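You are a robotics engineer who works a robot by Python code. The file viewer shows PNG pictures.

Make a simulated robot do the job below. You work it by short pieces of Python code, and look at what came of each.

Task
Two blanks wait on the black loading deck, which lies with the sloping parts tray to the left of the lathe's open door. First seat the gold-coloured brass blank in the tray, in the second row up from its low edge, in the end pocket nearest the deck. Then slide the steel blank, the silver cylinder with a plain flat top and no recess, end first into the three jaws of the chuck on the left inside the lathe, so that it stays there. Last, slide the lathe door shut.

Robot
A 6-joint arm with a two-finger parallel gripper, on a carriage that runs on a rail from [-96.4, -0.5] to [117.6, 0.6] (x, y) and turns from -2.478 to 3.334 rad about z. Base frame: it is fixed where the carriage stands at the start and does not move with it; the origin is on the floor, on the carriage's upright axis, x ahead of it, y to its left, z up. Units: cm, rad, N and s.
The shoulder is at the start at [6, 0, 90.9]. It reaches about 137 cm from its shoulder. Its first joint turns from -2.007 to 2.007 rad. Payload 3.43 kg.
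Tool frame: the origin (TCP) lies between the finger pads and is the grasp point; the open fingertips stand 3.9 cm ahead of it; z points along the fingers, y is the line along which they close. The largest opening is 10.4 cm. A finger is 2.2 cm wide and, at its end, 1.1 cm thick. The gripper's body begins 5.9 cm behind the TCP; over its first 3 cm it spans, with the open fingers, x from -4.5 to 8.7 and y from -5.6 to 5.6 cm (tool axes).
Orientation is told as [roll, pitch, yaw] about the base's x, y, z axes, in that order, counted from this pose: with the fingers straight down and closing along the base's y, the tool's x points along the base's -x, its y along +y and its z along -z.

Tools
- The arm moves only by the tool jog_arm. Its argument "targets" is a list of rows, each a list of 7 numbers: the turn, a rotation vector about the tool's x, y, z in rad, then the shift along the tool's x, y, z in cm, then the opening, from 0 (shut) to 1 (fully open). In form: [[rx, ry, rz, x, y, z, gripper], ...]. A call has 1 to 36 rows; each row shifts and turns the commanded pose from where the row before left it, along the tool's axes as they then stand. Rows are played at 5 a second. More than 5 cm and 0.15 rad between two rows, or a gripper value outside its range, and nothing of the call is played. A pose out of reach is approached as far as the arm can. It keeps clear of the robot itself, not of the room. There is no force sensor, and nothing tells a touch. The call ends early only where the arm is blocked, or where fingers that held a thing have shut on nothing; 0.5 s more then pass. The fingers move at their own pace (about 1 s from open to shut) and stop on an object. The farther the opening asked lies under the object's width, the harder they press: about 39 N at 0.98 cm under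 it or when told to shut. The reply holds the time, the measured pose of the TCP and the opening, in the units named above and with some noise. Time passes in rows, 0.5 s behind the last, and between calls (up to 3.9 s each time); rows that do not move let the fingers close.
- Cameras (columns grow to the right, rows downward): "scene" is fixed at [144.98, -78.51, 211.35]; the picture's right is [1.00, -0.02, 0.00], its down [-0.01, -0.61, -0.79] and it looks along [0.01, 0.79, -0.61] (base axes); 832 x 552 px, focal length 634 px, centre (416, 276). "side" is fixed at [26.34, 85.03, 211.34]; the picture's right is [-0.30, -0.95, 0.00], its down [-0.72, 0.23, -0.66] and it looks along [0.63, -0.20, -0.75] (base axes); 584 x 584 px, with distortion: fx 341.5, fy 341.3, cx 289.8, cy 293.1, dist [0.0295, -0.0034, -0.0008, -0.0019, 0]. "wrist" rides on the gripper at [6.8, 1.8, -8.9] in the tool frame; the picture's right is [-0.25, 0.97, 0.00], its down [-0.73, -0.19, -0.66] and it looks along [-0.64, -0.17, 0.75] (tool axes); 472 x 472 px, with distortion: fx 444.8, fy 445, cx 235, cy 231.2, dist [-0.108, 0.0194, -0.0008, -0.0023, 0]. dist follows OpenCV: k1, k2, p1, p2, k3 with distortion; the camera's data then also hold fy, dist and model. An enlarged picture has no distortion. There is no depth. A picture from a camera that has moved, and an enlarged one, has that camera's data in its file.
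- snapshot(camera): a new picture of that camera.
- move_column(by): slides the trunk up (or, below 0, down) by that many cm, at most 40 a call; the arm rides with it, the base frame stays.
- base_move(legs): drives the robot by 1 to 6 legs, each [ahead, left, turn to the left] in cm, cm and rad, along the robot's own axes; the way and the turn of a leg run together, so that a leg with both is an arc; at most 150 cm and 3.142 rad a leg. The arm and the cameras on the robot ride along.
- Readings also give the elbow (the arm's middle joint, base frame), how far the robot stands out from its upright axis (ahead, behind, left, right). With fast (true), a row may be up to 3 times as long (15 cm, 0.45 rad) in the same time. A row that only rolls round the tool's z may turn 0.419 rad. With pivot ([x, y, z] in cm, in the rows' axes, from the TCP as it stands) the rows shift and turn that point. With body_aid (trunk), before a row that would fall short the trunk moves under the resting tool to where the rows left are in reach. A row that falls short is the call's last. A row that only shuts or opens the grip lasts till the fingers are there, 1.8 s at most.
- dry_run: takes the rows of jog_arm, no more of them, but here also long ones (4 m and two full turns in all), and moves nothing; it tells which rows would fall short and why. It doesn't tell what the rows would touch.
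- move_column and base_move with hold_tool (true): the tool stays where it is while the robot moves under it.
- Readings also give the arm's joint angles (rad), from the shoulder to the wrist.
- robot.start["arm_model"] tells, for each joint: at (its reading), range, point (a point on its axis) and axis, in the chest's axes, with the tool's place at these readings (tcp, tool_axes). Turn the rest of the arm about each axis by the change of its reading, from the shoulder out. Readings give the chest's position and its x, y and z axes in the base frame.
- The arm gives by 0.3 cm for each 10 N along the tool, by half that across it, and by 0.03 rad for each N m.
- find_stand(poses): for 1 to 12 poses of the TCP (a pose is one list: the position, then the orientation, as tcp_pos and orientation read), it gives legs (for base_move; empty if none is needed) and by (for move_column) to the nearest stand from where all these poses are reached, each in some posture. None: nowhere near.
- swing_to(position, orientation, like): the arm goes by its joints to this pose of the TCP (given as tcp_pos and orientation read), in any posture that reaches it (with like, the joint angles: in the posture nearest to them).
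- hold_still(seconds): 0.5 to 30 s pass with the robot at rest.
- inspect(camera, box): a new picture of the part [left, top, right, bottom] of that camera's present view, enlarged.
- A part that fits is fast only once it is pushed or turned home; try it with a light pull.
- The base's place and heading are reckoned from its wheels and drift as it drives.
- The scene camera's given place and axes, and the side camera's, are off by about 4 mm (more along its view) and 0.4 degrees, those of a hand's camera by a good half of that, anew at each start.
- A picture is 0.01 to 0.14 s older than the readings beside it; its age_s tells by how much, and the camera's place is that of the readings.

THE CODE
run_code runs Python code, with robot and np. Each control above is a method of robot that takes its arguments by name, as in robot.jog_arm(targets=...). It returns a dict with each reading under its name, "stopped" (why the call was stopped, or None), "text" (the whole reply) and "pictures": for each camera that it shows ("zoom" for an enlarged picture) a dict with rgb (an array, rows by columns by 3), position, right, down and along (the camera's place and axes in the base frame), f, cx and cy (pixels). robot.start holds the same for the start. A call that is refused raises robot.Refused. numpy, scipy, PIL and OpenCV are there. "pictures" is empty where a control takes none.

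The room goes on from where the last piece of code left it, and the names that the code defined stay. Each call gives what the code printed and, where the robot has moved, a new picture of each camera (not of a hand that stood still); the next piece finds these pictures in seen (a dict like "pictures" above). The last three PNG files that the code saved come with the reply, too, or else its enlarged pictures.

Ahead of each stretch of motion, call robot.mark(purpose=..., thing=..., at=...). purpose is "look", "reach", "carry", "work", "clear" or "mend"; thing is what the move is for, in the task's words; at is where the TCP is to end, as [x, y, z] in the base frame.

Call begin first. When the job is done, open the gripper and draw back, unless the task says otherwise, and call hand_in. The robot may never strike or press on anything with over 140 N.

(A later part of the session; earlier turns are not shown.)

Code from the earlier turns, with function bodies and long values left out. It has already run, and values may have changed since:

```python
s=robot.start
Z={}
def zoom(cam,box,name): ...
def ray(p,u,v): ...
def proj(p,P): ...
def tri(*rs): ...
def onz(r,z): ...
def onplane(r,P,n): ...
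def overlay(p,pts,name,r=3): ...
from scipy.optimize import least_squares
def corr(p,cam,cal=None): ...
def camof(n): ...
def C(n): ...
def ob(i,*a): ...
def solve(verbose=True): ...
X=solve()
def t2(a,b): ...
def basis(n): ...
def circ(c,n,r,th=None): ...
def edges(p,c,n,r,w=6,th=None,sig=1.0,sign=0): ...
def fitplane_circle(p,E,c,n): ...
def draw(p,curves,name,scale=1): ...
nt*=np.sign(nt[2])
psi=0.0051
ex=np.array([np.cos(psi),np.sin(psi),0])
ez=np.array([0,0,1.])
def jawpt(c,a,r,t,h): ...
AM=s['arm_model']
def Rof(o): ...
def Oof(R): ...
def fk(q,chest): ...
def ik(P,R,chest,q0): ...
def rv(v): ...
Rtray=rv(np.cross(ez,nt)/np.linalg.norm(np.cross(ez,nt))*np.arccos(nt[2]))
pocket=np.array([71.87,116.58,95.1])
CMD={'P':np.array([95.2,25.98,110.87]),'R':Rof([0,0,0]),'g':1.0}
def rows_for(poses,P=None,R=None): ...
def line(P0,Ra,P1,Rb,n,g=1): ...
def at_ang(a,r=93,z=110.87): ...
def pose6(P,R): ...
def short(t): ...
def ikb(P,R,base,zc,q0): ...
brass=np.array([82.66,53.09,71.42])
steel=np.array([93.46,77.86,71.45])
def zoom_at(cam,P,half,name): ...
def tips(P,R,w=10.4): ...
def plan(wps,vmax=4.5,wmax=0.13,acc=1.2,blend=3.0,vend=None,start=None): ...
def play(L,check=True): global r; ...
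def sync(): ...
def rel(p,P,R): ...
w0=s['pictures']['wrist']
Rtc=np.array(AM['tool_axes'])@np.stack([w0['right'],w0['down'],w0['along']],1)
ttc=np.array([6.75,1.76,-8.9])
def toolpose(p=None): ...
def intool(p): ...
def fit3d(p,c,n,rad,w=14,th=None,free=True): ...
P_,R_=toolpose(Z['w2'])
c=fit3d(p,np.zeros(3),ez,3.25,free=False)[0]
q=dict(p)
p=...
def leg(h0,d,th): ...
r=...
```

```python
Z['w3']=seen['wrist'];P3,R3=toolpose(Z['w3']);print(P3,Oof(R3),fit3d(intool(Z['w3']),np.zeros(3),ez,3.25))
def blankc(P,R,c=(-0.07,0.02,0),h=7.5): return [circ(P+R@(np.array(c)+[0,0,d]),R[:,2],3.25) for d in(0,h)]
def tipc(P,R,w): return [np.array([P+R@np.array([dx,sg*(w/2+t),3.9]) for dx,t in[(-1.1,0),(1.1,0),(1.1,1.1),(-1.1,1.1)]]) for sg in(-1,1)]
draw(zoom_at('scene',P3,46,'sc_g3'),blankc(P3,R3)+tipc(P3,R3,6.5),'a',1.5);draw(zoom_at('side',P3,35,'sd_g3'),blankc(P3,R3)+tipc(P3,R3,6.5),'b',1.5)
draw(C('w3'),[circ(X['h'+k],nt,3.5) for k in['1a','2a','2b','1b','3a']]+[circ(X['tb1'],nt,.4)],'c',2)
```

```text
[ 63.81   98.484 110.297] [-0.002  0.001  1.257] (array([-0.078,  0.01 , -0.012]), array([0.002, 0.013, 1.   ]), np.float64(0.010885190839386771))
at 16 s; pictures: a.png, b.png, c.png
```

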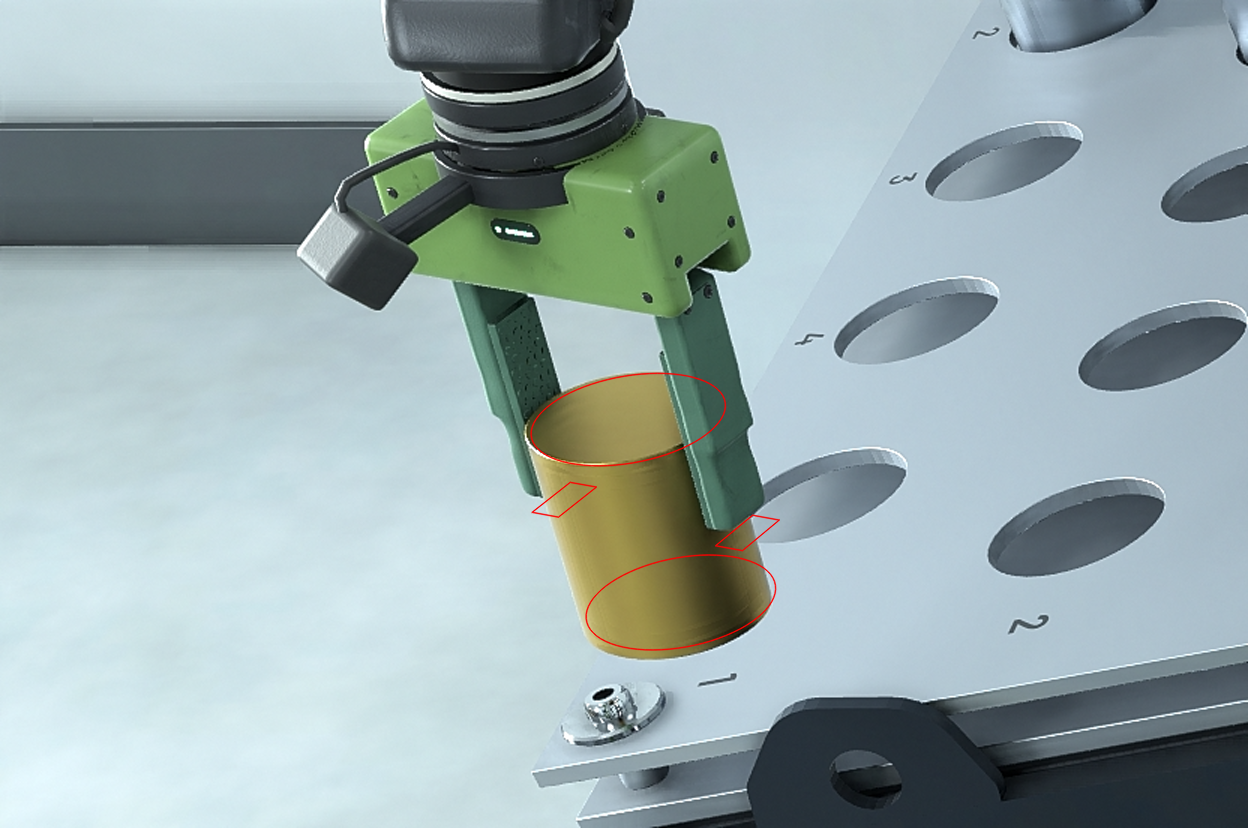

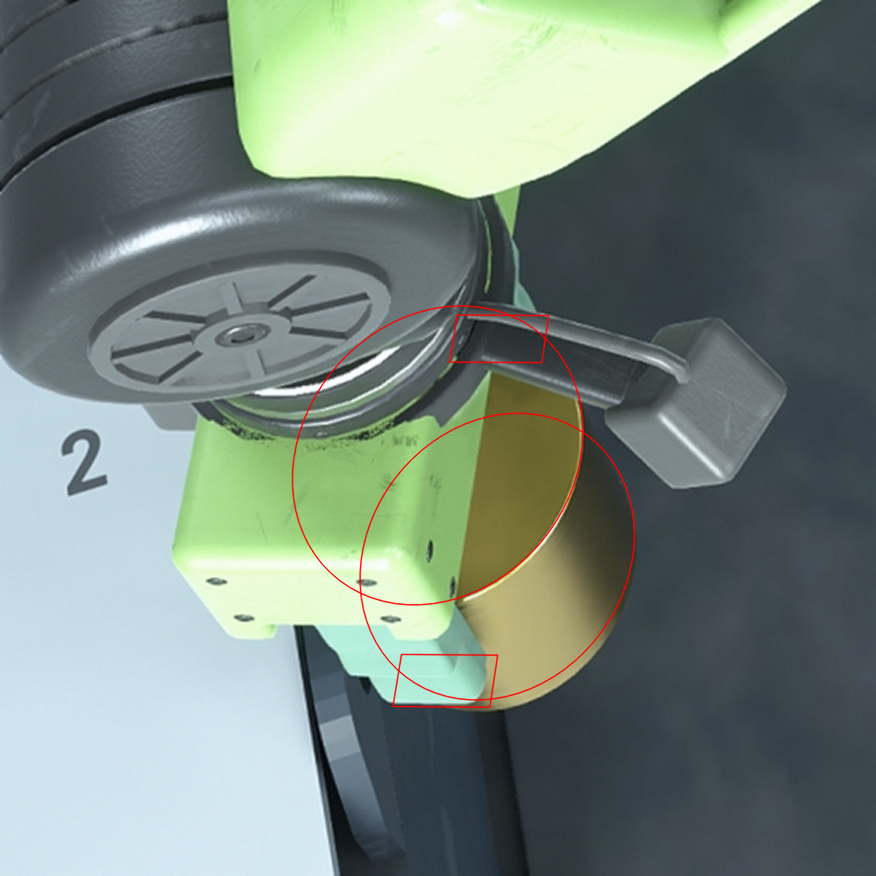

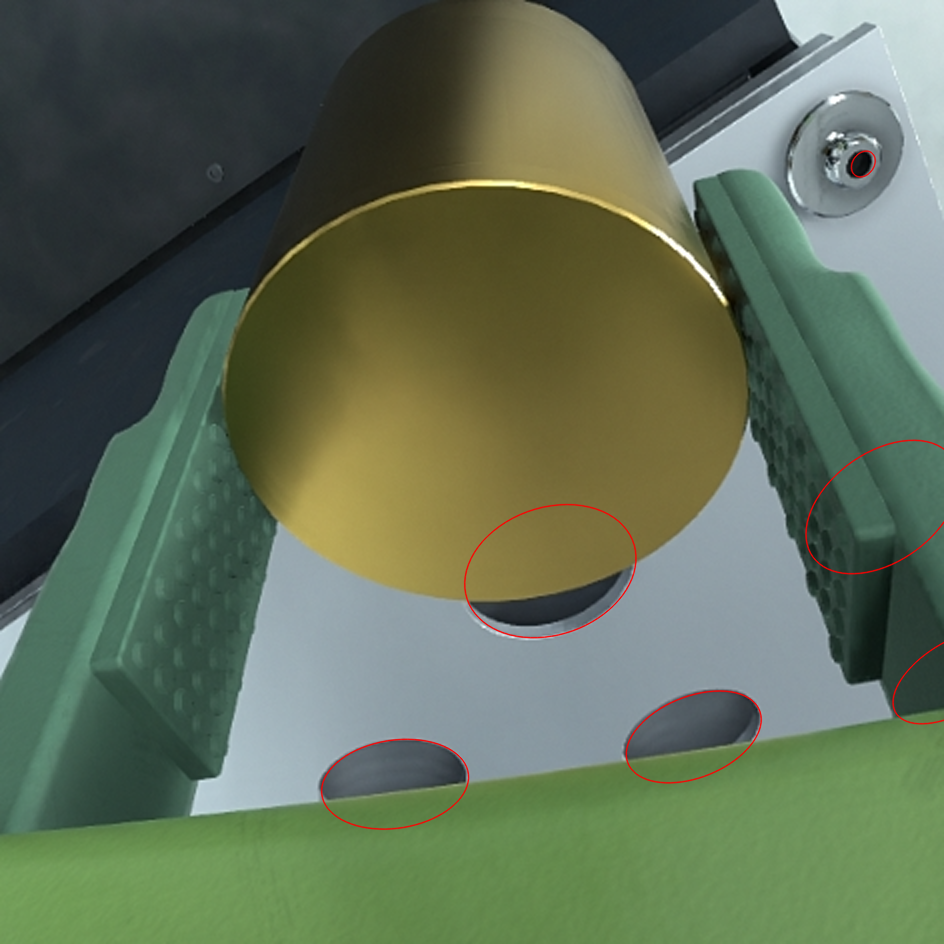

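```python
CMD.update(P=np.array([63.76,98.45,110.3]),R=Rof([0,0.001,1.257]),g=0.0)
Rp=Rtray@Rof([0,0,1.257]);LB=7.87;off=np.array([0.08,-0.05,0])
hov=pocket+(LB+1.0)*nt+off
play(plan([(pocket+(LB+5.5)*nt+off,Rp,0),(hov,Rp,0,1.5)],vmax=3.5,acc=0.8,blend=4))
Z['w4']=robot.snapshot(camera='wrist')['pictures']['wrist'];P4,R4=toolpose(Z['w4']);print(P4,Oof(R4),fit3d(intool(Z['w4']),np.zeros(3),ez,3.25))
want=[circ(pocket+d*nt,nt,3.25) for d in(1.0,LB+1.0)]+[circ(pocket,nt,3.5)]
draw(zoom_at('scene',pocket+4*nt,30,'sc_g4'),want,'a',1.5);draw(zoom_at('side',pocket+4*nt,35,'sd_g4'),want,'b',1.5);draw(C('w4'),want+[circ(X['h'+k],nt,3.5) for k in['1a','2b','1b','3a','3b','2c','1c']],'c',2)
```

```text
13 rows; cmd [ 70.246 116.496 103.805] [-0.183 -0.063  1.263] meas [70.49, 116.5, 103.66] [-0.176, -0.064, 1.26] w 6.5 q [-0.262, 1.185, 0.0, 0.742, -0.202, 1.204, 0.337] chest [58.61, 0.47, 114.91] t 18.8
[ 70.395 116.398 103.769] [-0.181 -0.064  1.261] (array([-0.119,  0.03 ,  0.006]), array([0.008, 0.   , 1.   ]), np.float64(0.006385063294672255))
at 19 s; pictures: scene, wrist, side, a.png, b.png, c.png
```

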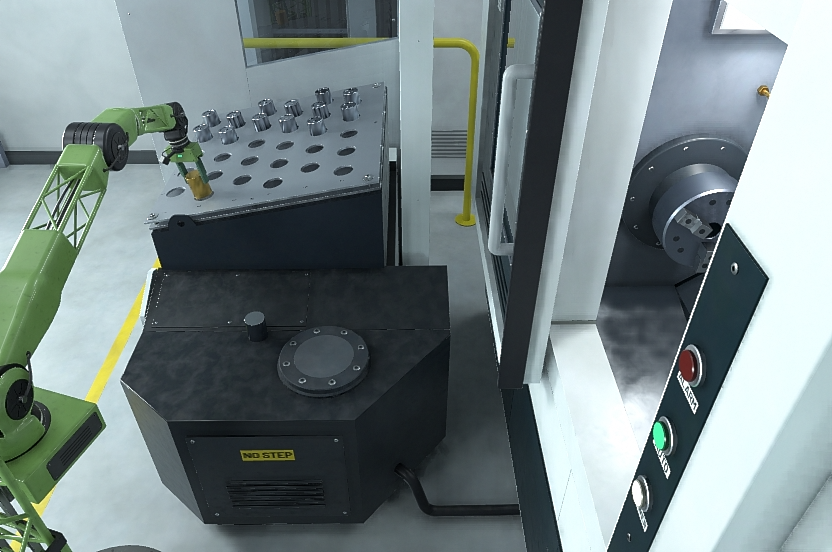

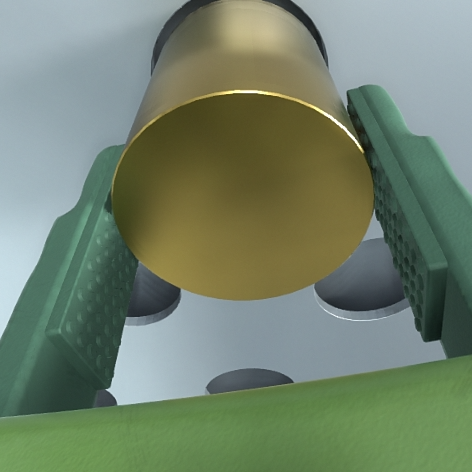

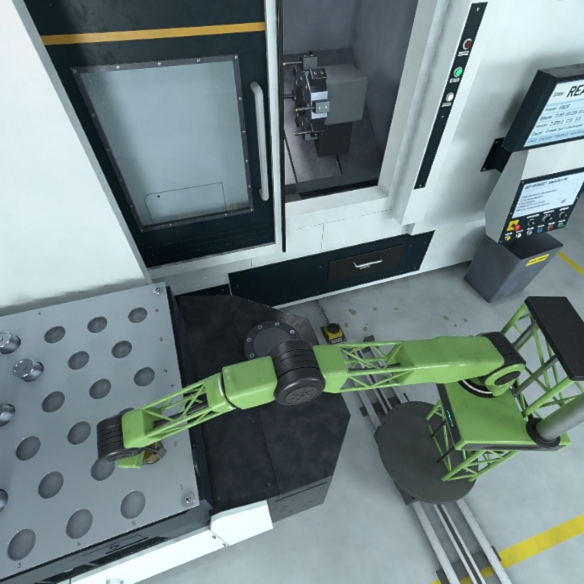

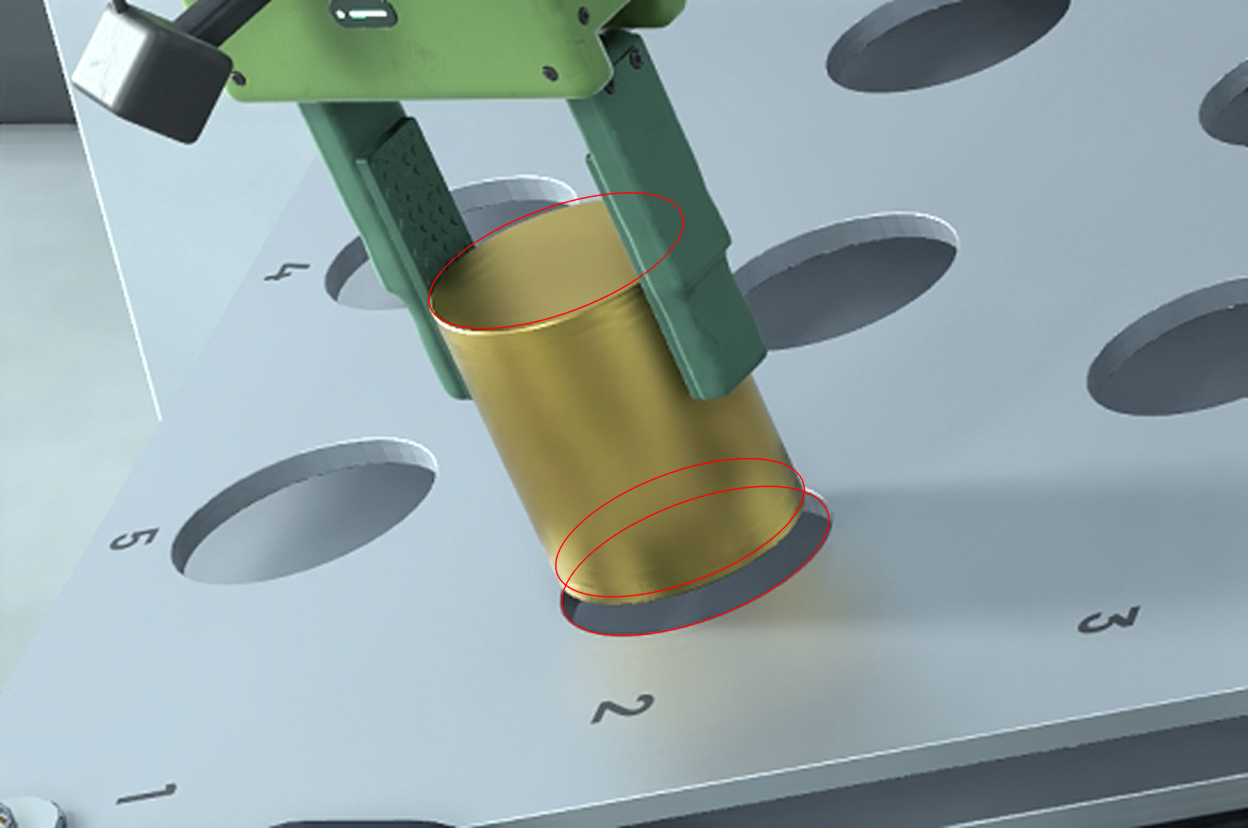

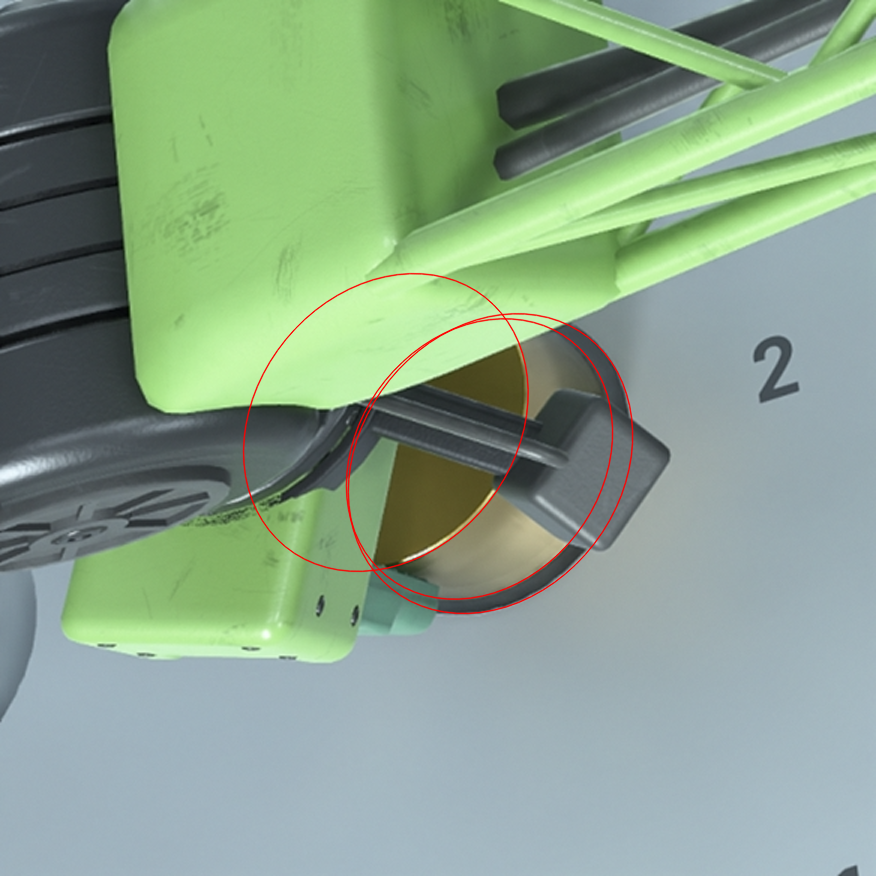

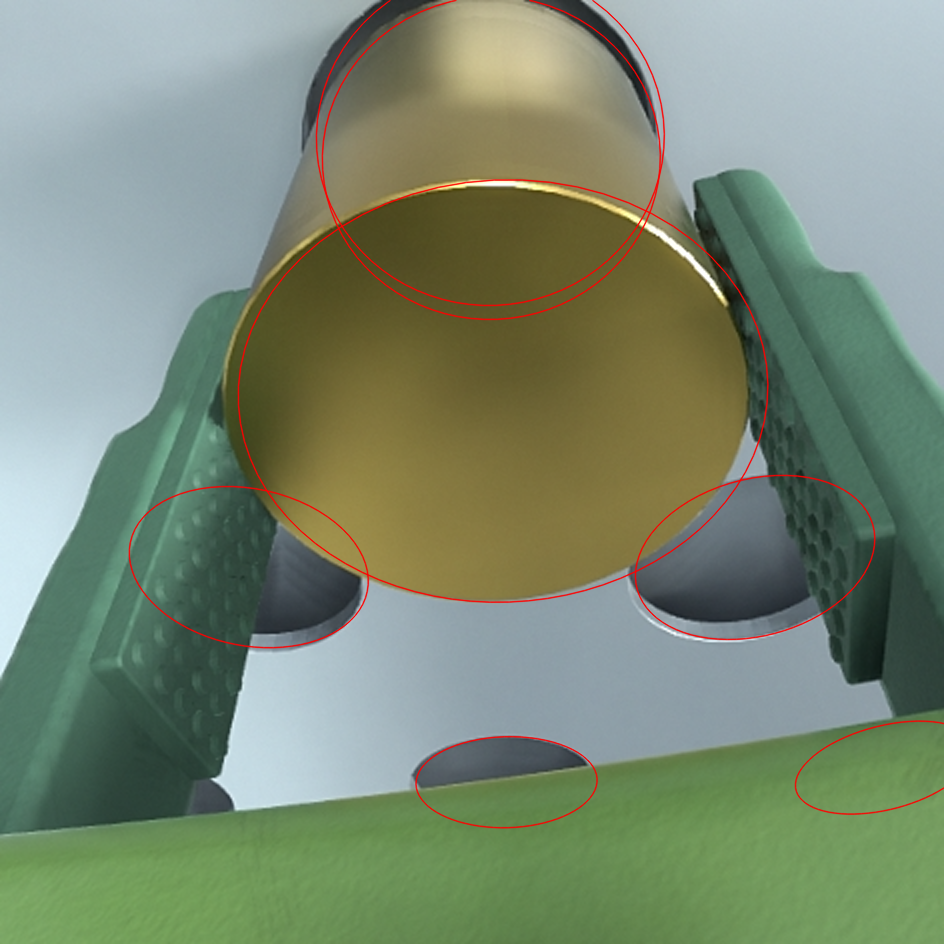

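```python
play(plan([(hov-3.8*nt,Rp,0)],vmax=0.8,acc=0.3))
Z['w5']=robot.snapshot(camera='wrist')['pictures']['wrist'];P5,R5=toolpose(Z['w5']);print(P5,(P5-P4)@nt,Oof(R5),fit3d(intool(Z['w5']),np.zeros(3),ez,3.25))
want=[circ(pocket+d*nt,nt,3.25) for d in(LB-2.8,)]
draw(zoom_at('scene',pocket+4*nt,30,'sc_g5'),want,'a',1.5)
```

```text
8 rows; cmd [ 70.976 116.511 100.075] [-0.183 -0.063  1.263] meas [70.98, 116.45, 100.07] [-0.182, -0.063, 1.258] w 6.5 q [-0.255, 1.211, 0.0, 0.756, -0.209, 1.168, 0.34] chest [58.61, 0.46, 114.92] t 20.7
[ 71.134 116.333 100.19 ] -3.653888857433429 [-0.182 -0.063  1.258] (array([-0.122,  0.03 ,  0.013]), array([0.007, 0.002, 1.   ]), np.float64(0.005977759212266287))
at 21 s; pictures: scene, wrist, side, a.png
```

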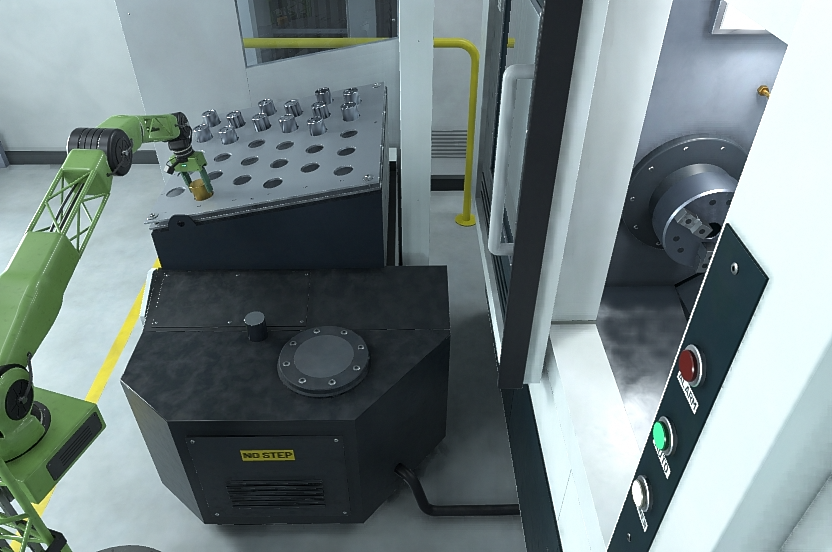

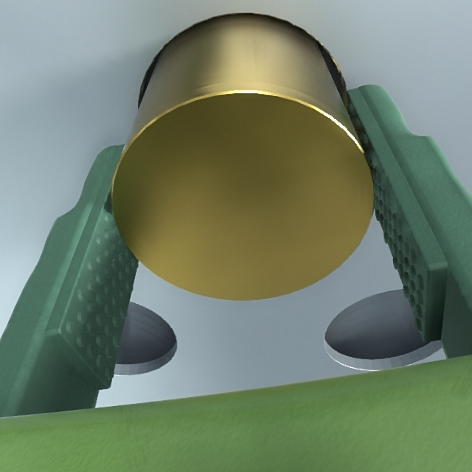

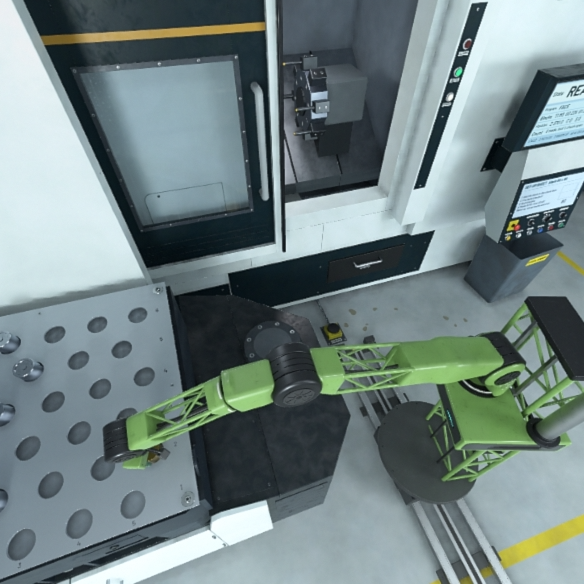

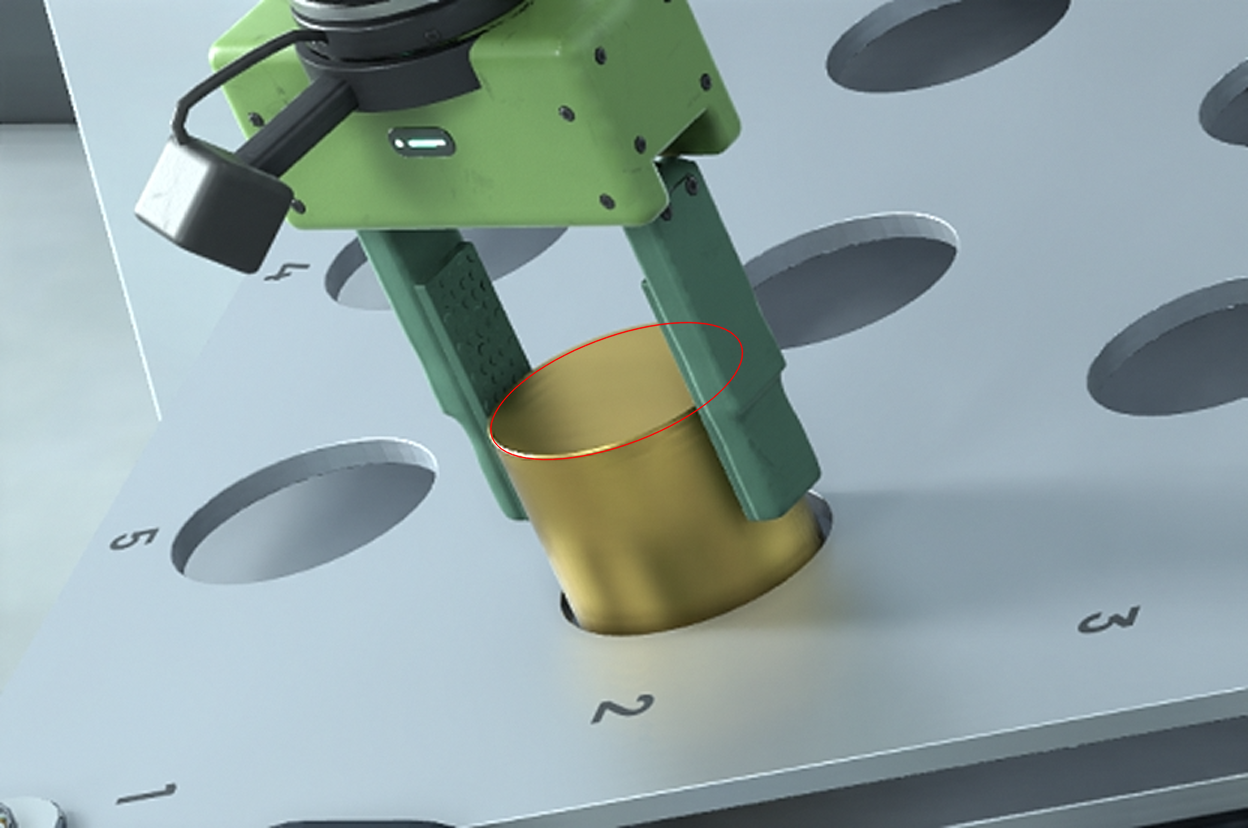

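```python
def gam(p,g=0.55):
    q=dict(p);q['rgb']=(255*(p['rgb']/255.)**g).astype(np.uint8);return q
th=np.linspace(0,2*np.pi,24)
for cam,n,f in[('scene','sc_st','a'),('side','sd_st','b')]:
    p=gam(zoom_at(cam,steel-4*ez,22 if cam=='scene' else 16,n),0.8)
    overlay(p,np.r_[circ(steel,ez,3.25,th),circ(steel-LB*ez,ez,3.25,th)],f,1.5)
```

```text
at 21 s; pictures: a.png, b.png
```

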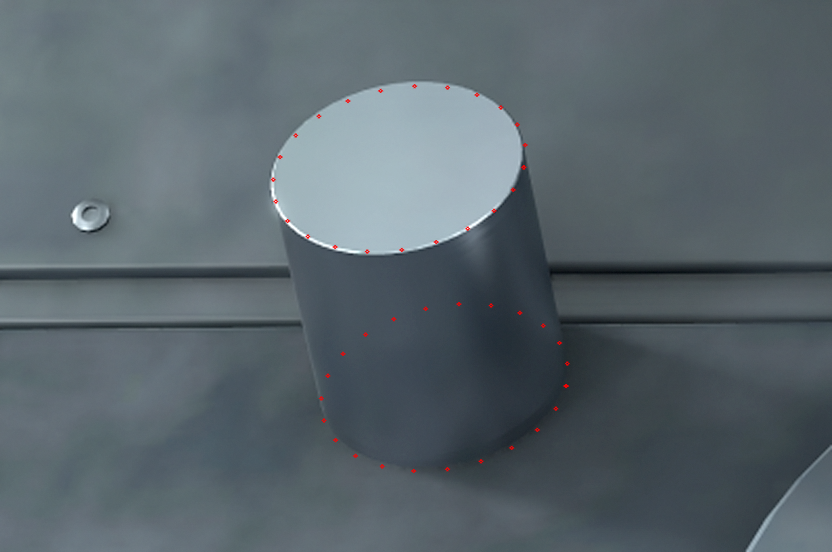

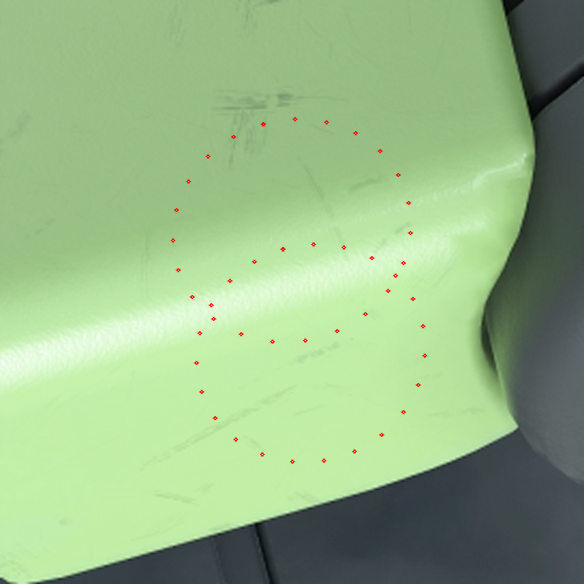

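```python
A=CMD['P']+7.5*nt;Rs=Rof([0,0,1.2]);sg_=steel+[0.02,0.07,0.0]
L=plan([(A,Rp,1.0,2.5),([82,96,105],Rof([-0.06,-0.02,1.22]),1.0),(sg_+[0,0,13],Rs,1.0),(sg_+[0,0,5],Rs,1.0),(sg_,Rs,1.0,2.0)],blend=4,start=dict(P=CMD['P'],R=Rp,g=0.85))
print(len(L),short(robot.dry_run(targets=rows_for(L))['text']))
robot.mark(purpose='clear',thing='brass blank',at=[float(v) for v in np.round(CMD['P'],1)])
play([(CMD['P'],Rp,0.85)],check=False)
p=robot.snapshot(camera='wrist')['pictures']['wrist'];print(toolpose(p)[0],fit3d(intool(p),np.zeros(3),ez,3.25))
if r['grip_width']>8.3:
    robot.mark(purpose='reach',thing='steel blank',at=[float(v) for v in np.round(sg_,1)])
    play(L)
    Z['w6']=p=robot.snapshot(camera='wrist')['pictures']['wrist'];print(toolpose(p)[0],Oof(toolpose(p)[1]),fit3d(intool(p),np.zeros(3),ez,3.25))
    draw(zoom_at('scene',pocket+4*nt,30,'sc_g6'),want,'a',1);draw(zoom_at('side',pocket+4*nt,35,'sd_g6'),want,'b',1)
```

```text
22 every row is in reach
1 rows; cmd [ 70.976 116.511 100.075] [-0.183 -0.063  1.263] meas [71.06, 116.44, 100.16] [-0.182, -0.063, 1.258] w 8.85 q [-0.255, 1.215, 0.0, 0.75, -0.209, 1.171, 0.34] chest [58.63, 0.14, 114.89] t 21.9
[ 71.083 116.368 100.329] (array([-0.132,  0.087,  0.05 ]), array([ 0.013, -0.002,  1.   ]), np.float64(0.006401635994603305))
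22 rows; cmd [93.48 77.93 71.45] [0.  0.  1.2] meas [93.45, 77.76, 71.47] [0.001, 0.0, 1.201] w 10.3 q [0.117, 1.176, 0.0, 1.766, -0.002, 0.199, -0.059] chest [58.62, 0.13, 114.89] t 26.8
[93.494 77.79  71.526] [ 0.001 -0.003  1.201] (array([ 0.079, -0.02 , -0.027]), array([-0.038,  0.018,  0.999]), np.float64(0.008743424720822457))
at 27 s; pictures: scene, wrist, side, a.png, b.png
```

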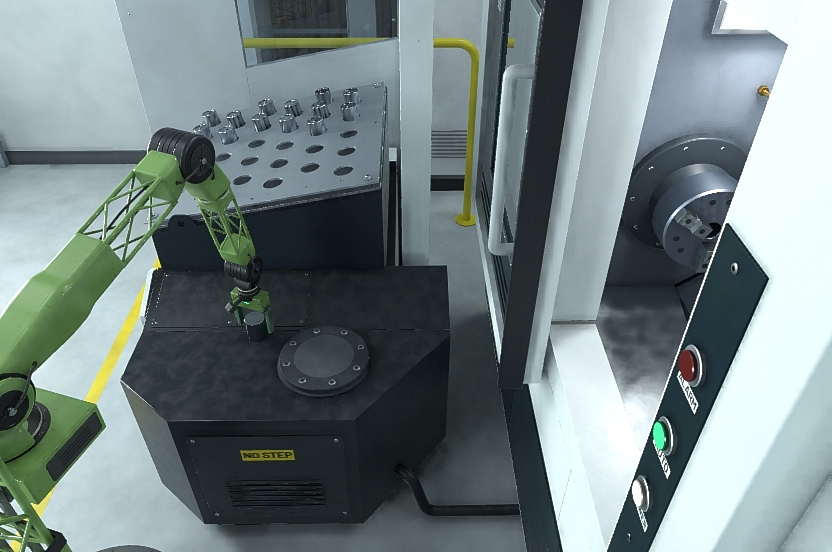

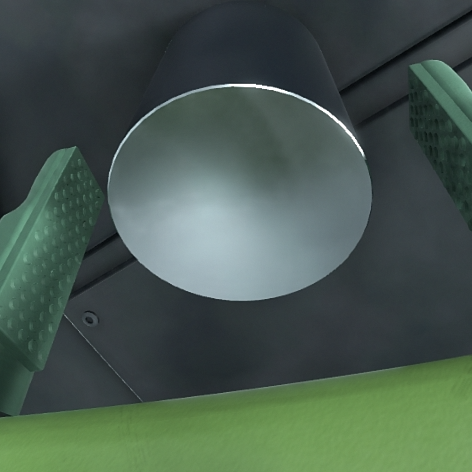

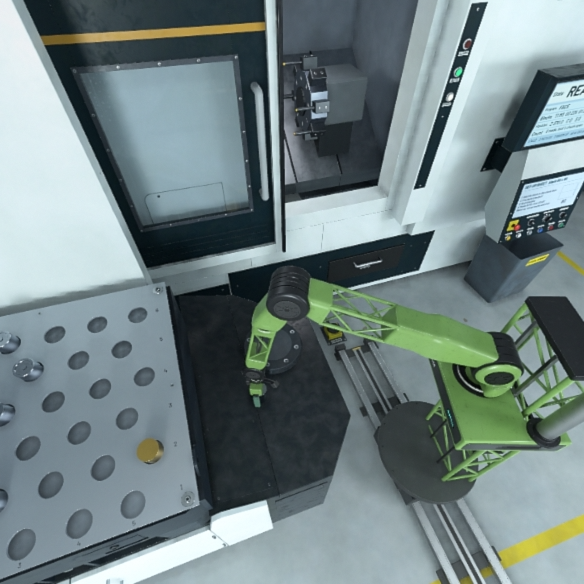

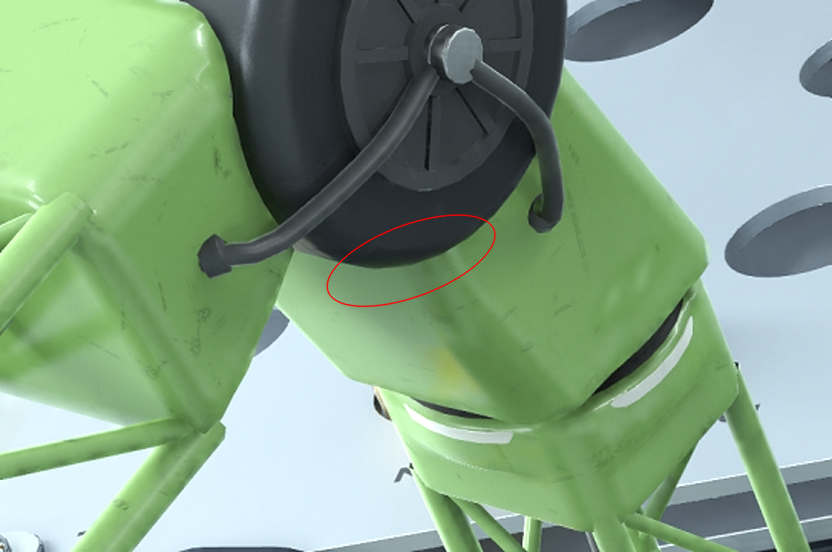

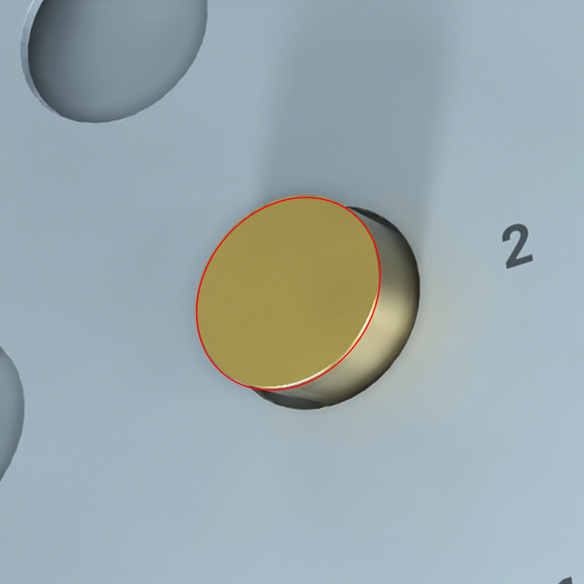

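```python
play([(CMD['P'],CMD['R'],0.0)],check=False)
if 5.9<r['grip_width']<6.9:
    robot.mark(purpose='carry',thing='steel blank',at=[225.0,53.5,116.6])
    play(plan([(sg_+[0,0,7],Rs,0),([86,60.3,108],Rs,0)],vmax=4.0,acc=0.9,blend=6))
    Z['w7']=p=robot.snapshot(camera='wrist')['pictures']['wrist'];print(toolpose(p)[0],Oof(toolpose(p)[1]),fit3d(intool(p),np.zeros(3),ez,3.25),r['elbow'])
    b0=np.array([58.6,0.3,0])
    for nm,P_ in[('tcp',CMD['P']),('elbow',np.array(r['elbow']))]:
        pts=np.array([b0+57.4*u*ex+rv([0,0,-0.985*u])@(P_-b0) for u in np.linspace(0,1,41)])
        print(nm,pts[-1],'to door edge',np.linalg.norm(pts[:,:2]-[169.4,42.4],axis=1).min(),'to handle',np.linalg.norm(pts[:,:2]-[166.2,53],axis=1).min())
```

```text
1 rows; cmd [93.48 77.93 71.45] [0.  0.  1.2] meas [93.48, 77.77, 71.44] [0.002, 0.0, 1.201] w 6.51 q [0.119, 1.176, 0.0, 1.766, 0.005, 0.199, -0.068] chest [58.63, 0.14, 114.89] t 28.0
15 rows; cmd [ 86.   60.3 108. ] [0.  0.  1.2] meas [85.82, 60.23, 108.0] [0.001, 0.0, 1.201] w 6.51 q [0.126, 0.55, 0.0, 2.248, 0.002, 0.344, -0.072] chest [58.56, 0.47, 114.92] t 31.5
[ 86.006  60.213 108.153] [ 0.002 -0.001  1.202] (array([0.087, 0.041, 0.003]), array([-0.044, -0.002,  0.999]), np.float64(0.01013540266985502)) [77.22, 42.13, 171.34]
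tcp [181.144  10.933 108.   ] to door edge 17.157771883033526 to handle 24.220423782156825
elbow [161.149   8.203 171.34 ] to door edge 33.24563878088874 to handle 40.79151382319215
at 31 s; pictures: scene, wrist, side
```

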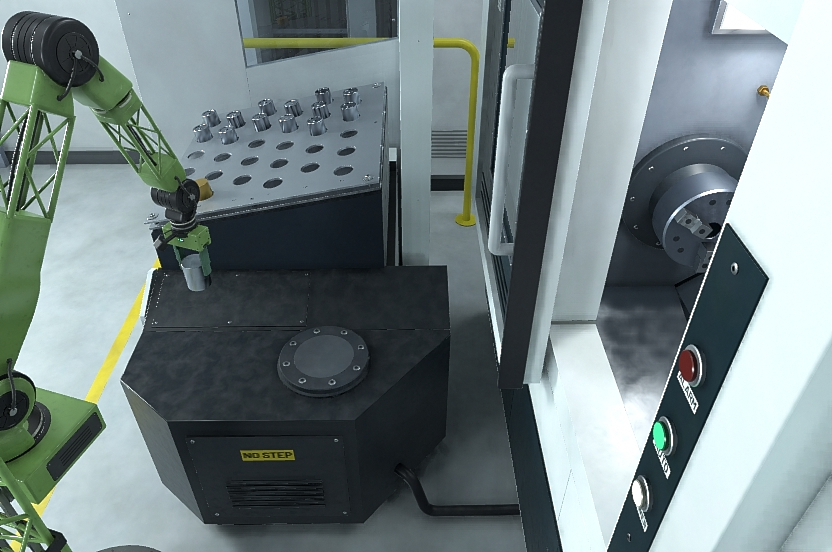

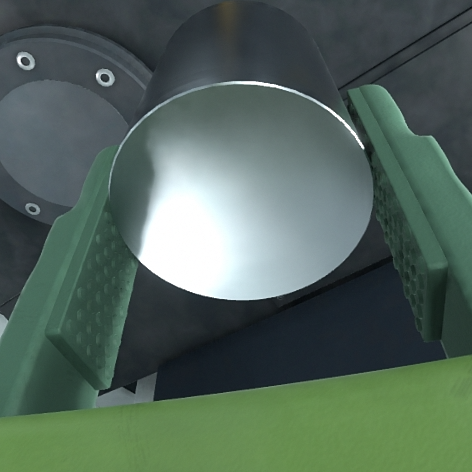

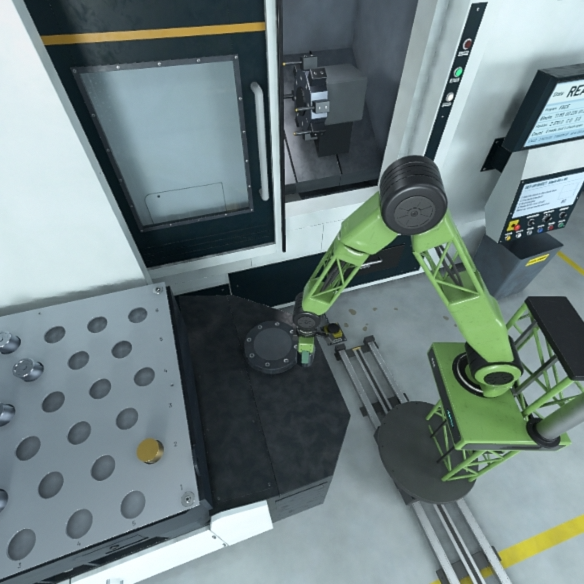

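```python
P7,R7=toolpose(Z['w7'])
draw(zoom_at('scene',P7-3*ez,30,'sc_g7'),blankc(P7,R7,(0.08,0.03,0),LB),'a',1.5)
p=intool(Z['w7']);c=fit3d(p,np.zeros(3),ez,3.25,free=False)[0];print(c)
draw(gam(p,.7),[circ(c,ez,3.25),circ(c+LB*ez,ez,3.25)],'b',2.5)
```

```text
[ 0.169  0.06  -0.172]
at 31 s; pictures: a.png, b.png
```

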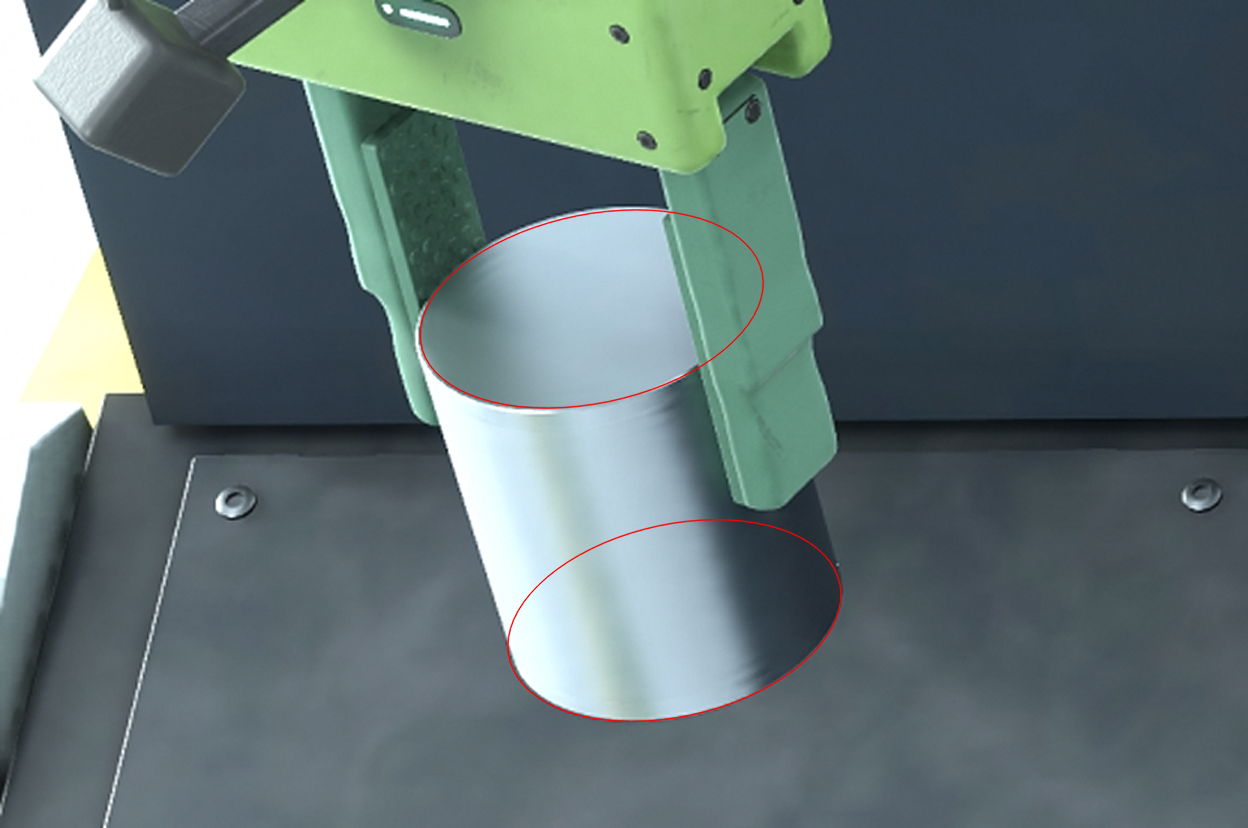

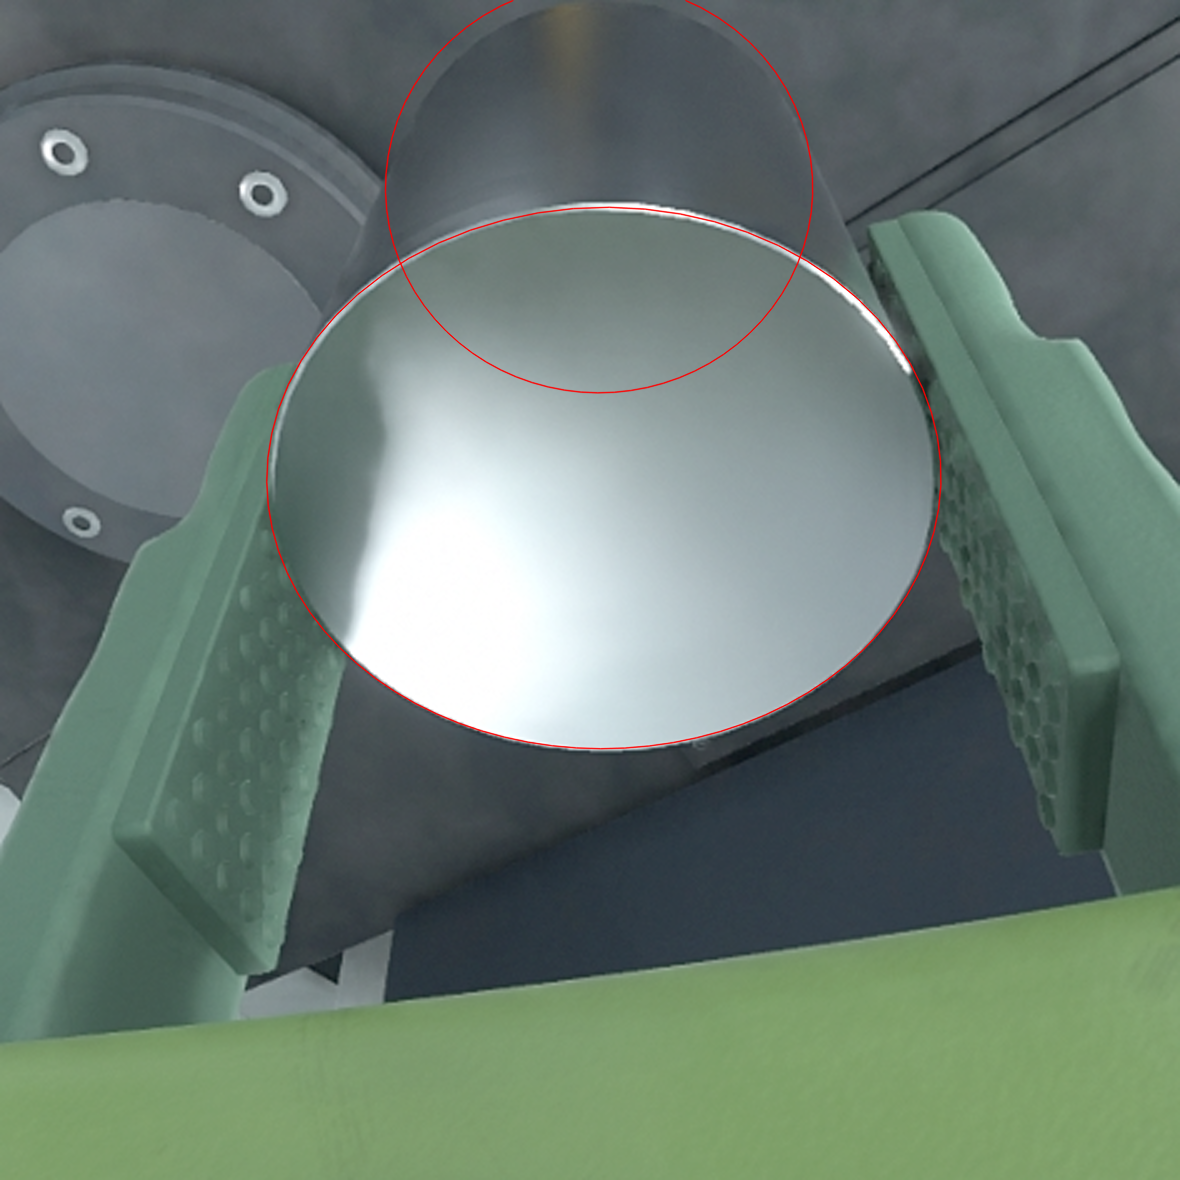

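```python
r=robot.base_move(legs=[leg(1.256,57.2,-0.985)]);print(r['text'])
```

```text
time: 34.9
tcp_pos: [180.08, 10.47, 108.07]
orientation: [-0.002, 0.0, 0.205]
grip_width: 6.51
joint angles: [0.124, 0.55, 0.0, 2.248, 0.002, 0.344, -0.07]
elbow: [160.38, 7.54, 171.46]
trunk travel left (down, up): [-76.4, 22.6]
robot x, y, heading: [114.96, 0.71, 0.262]
stands out: [71.7, 230.0, 72.6, 24.7]
chest position: [114.92, 0.62, 114.97]
chest axes: [[0.9658, 0.2593, -0.0007], [-0.2593, 0.9658, -0.0001], [0.0007, 0.0002, 1.0]]
cut short: leg 1
at 35 s; pictures: scene, wrist, side
```

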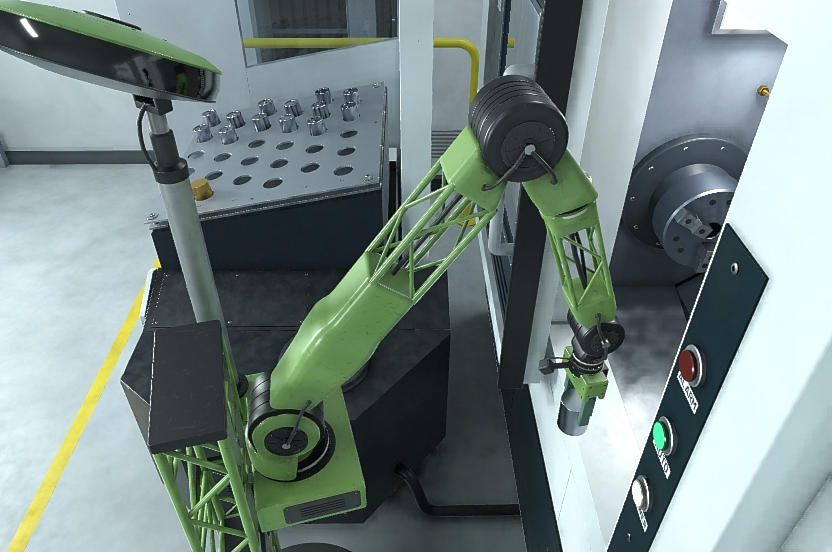

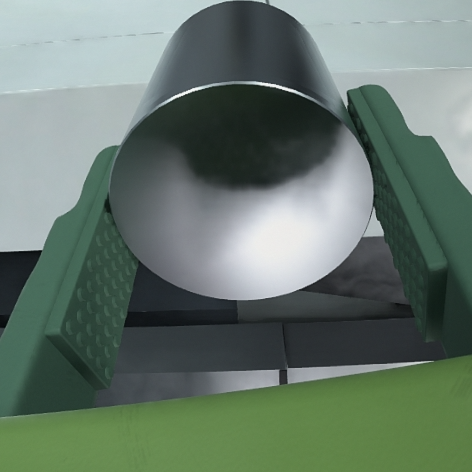

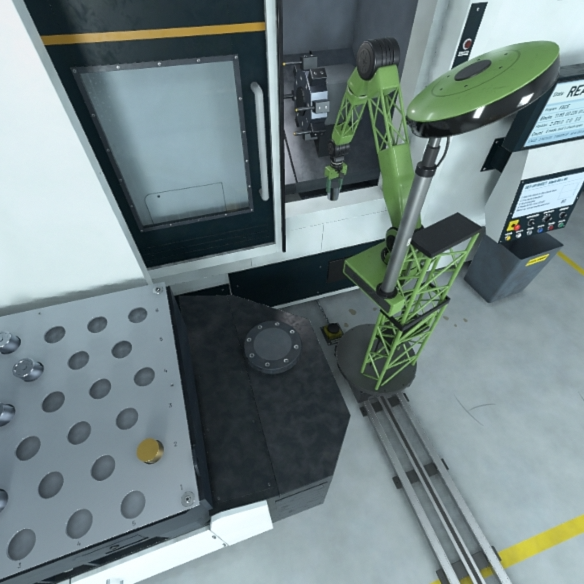

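```python
Z['w8']=seen['wrist'];P8,R8=toolpose(Z['w8']);print(P8,Oof(R8),fit3d(intool(Z['w8']),np.zeros(3),ez,3.25))
print('bed edge',t2(('w8',283.5,369),('sd_turret',166,518)),t2(('w8',283.5,323),('sd_turret',164.5,558)))
cb=np.array([0.087,0.03,0.0]);nb=np.array([-0.045,0,1.]);nb/=np.linalg.norm(nb)
def blank2(P,R): return [circ(P+R@(cb+d*nb),R@nb,3.25) for d in(0,LB)]
p=zoom_at('scene',P8-3*ez,32,'sc_g8');draw(p,blank2(P8,R8),'a',1.5)
draw(zoom_at('side',P8-3*ez,22,'sd_g8'),blank2(P8,R8),'b',1.5)
draw(intool(Z['w8']),blank2(np.zeros(3),np.eye(3)),'c',2)
```

```text
[180.068  10.473 108.17 ] [ 0.001 -0.     0.206] (array([0.04 , 0.026, 0.004]), array([-0.029,  0.004,  1.   ]), np.float64(0.005389001978755692))
bed edge (array([232.763,  14.989,  80.137]), [0.06636349140887642, 0.0663634914088875]) (array([231.721,  15.549,  72.235]), [0.09162453518234186, 0.09162453518233556])
at 35 s; pictures: a.png, b.png, c.png
```

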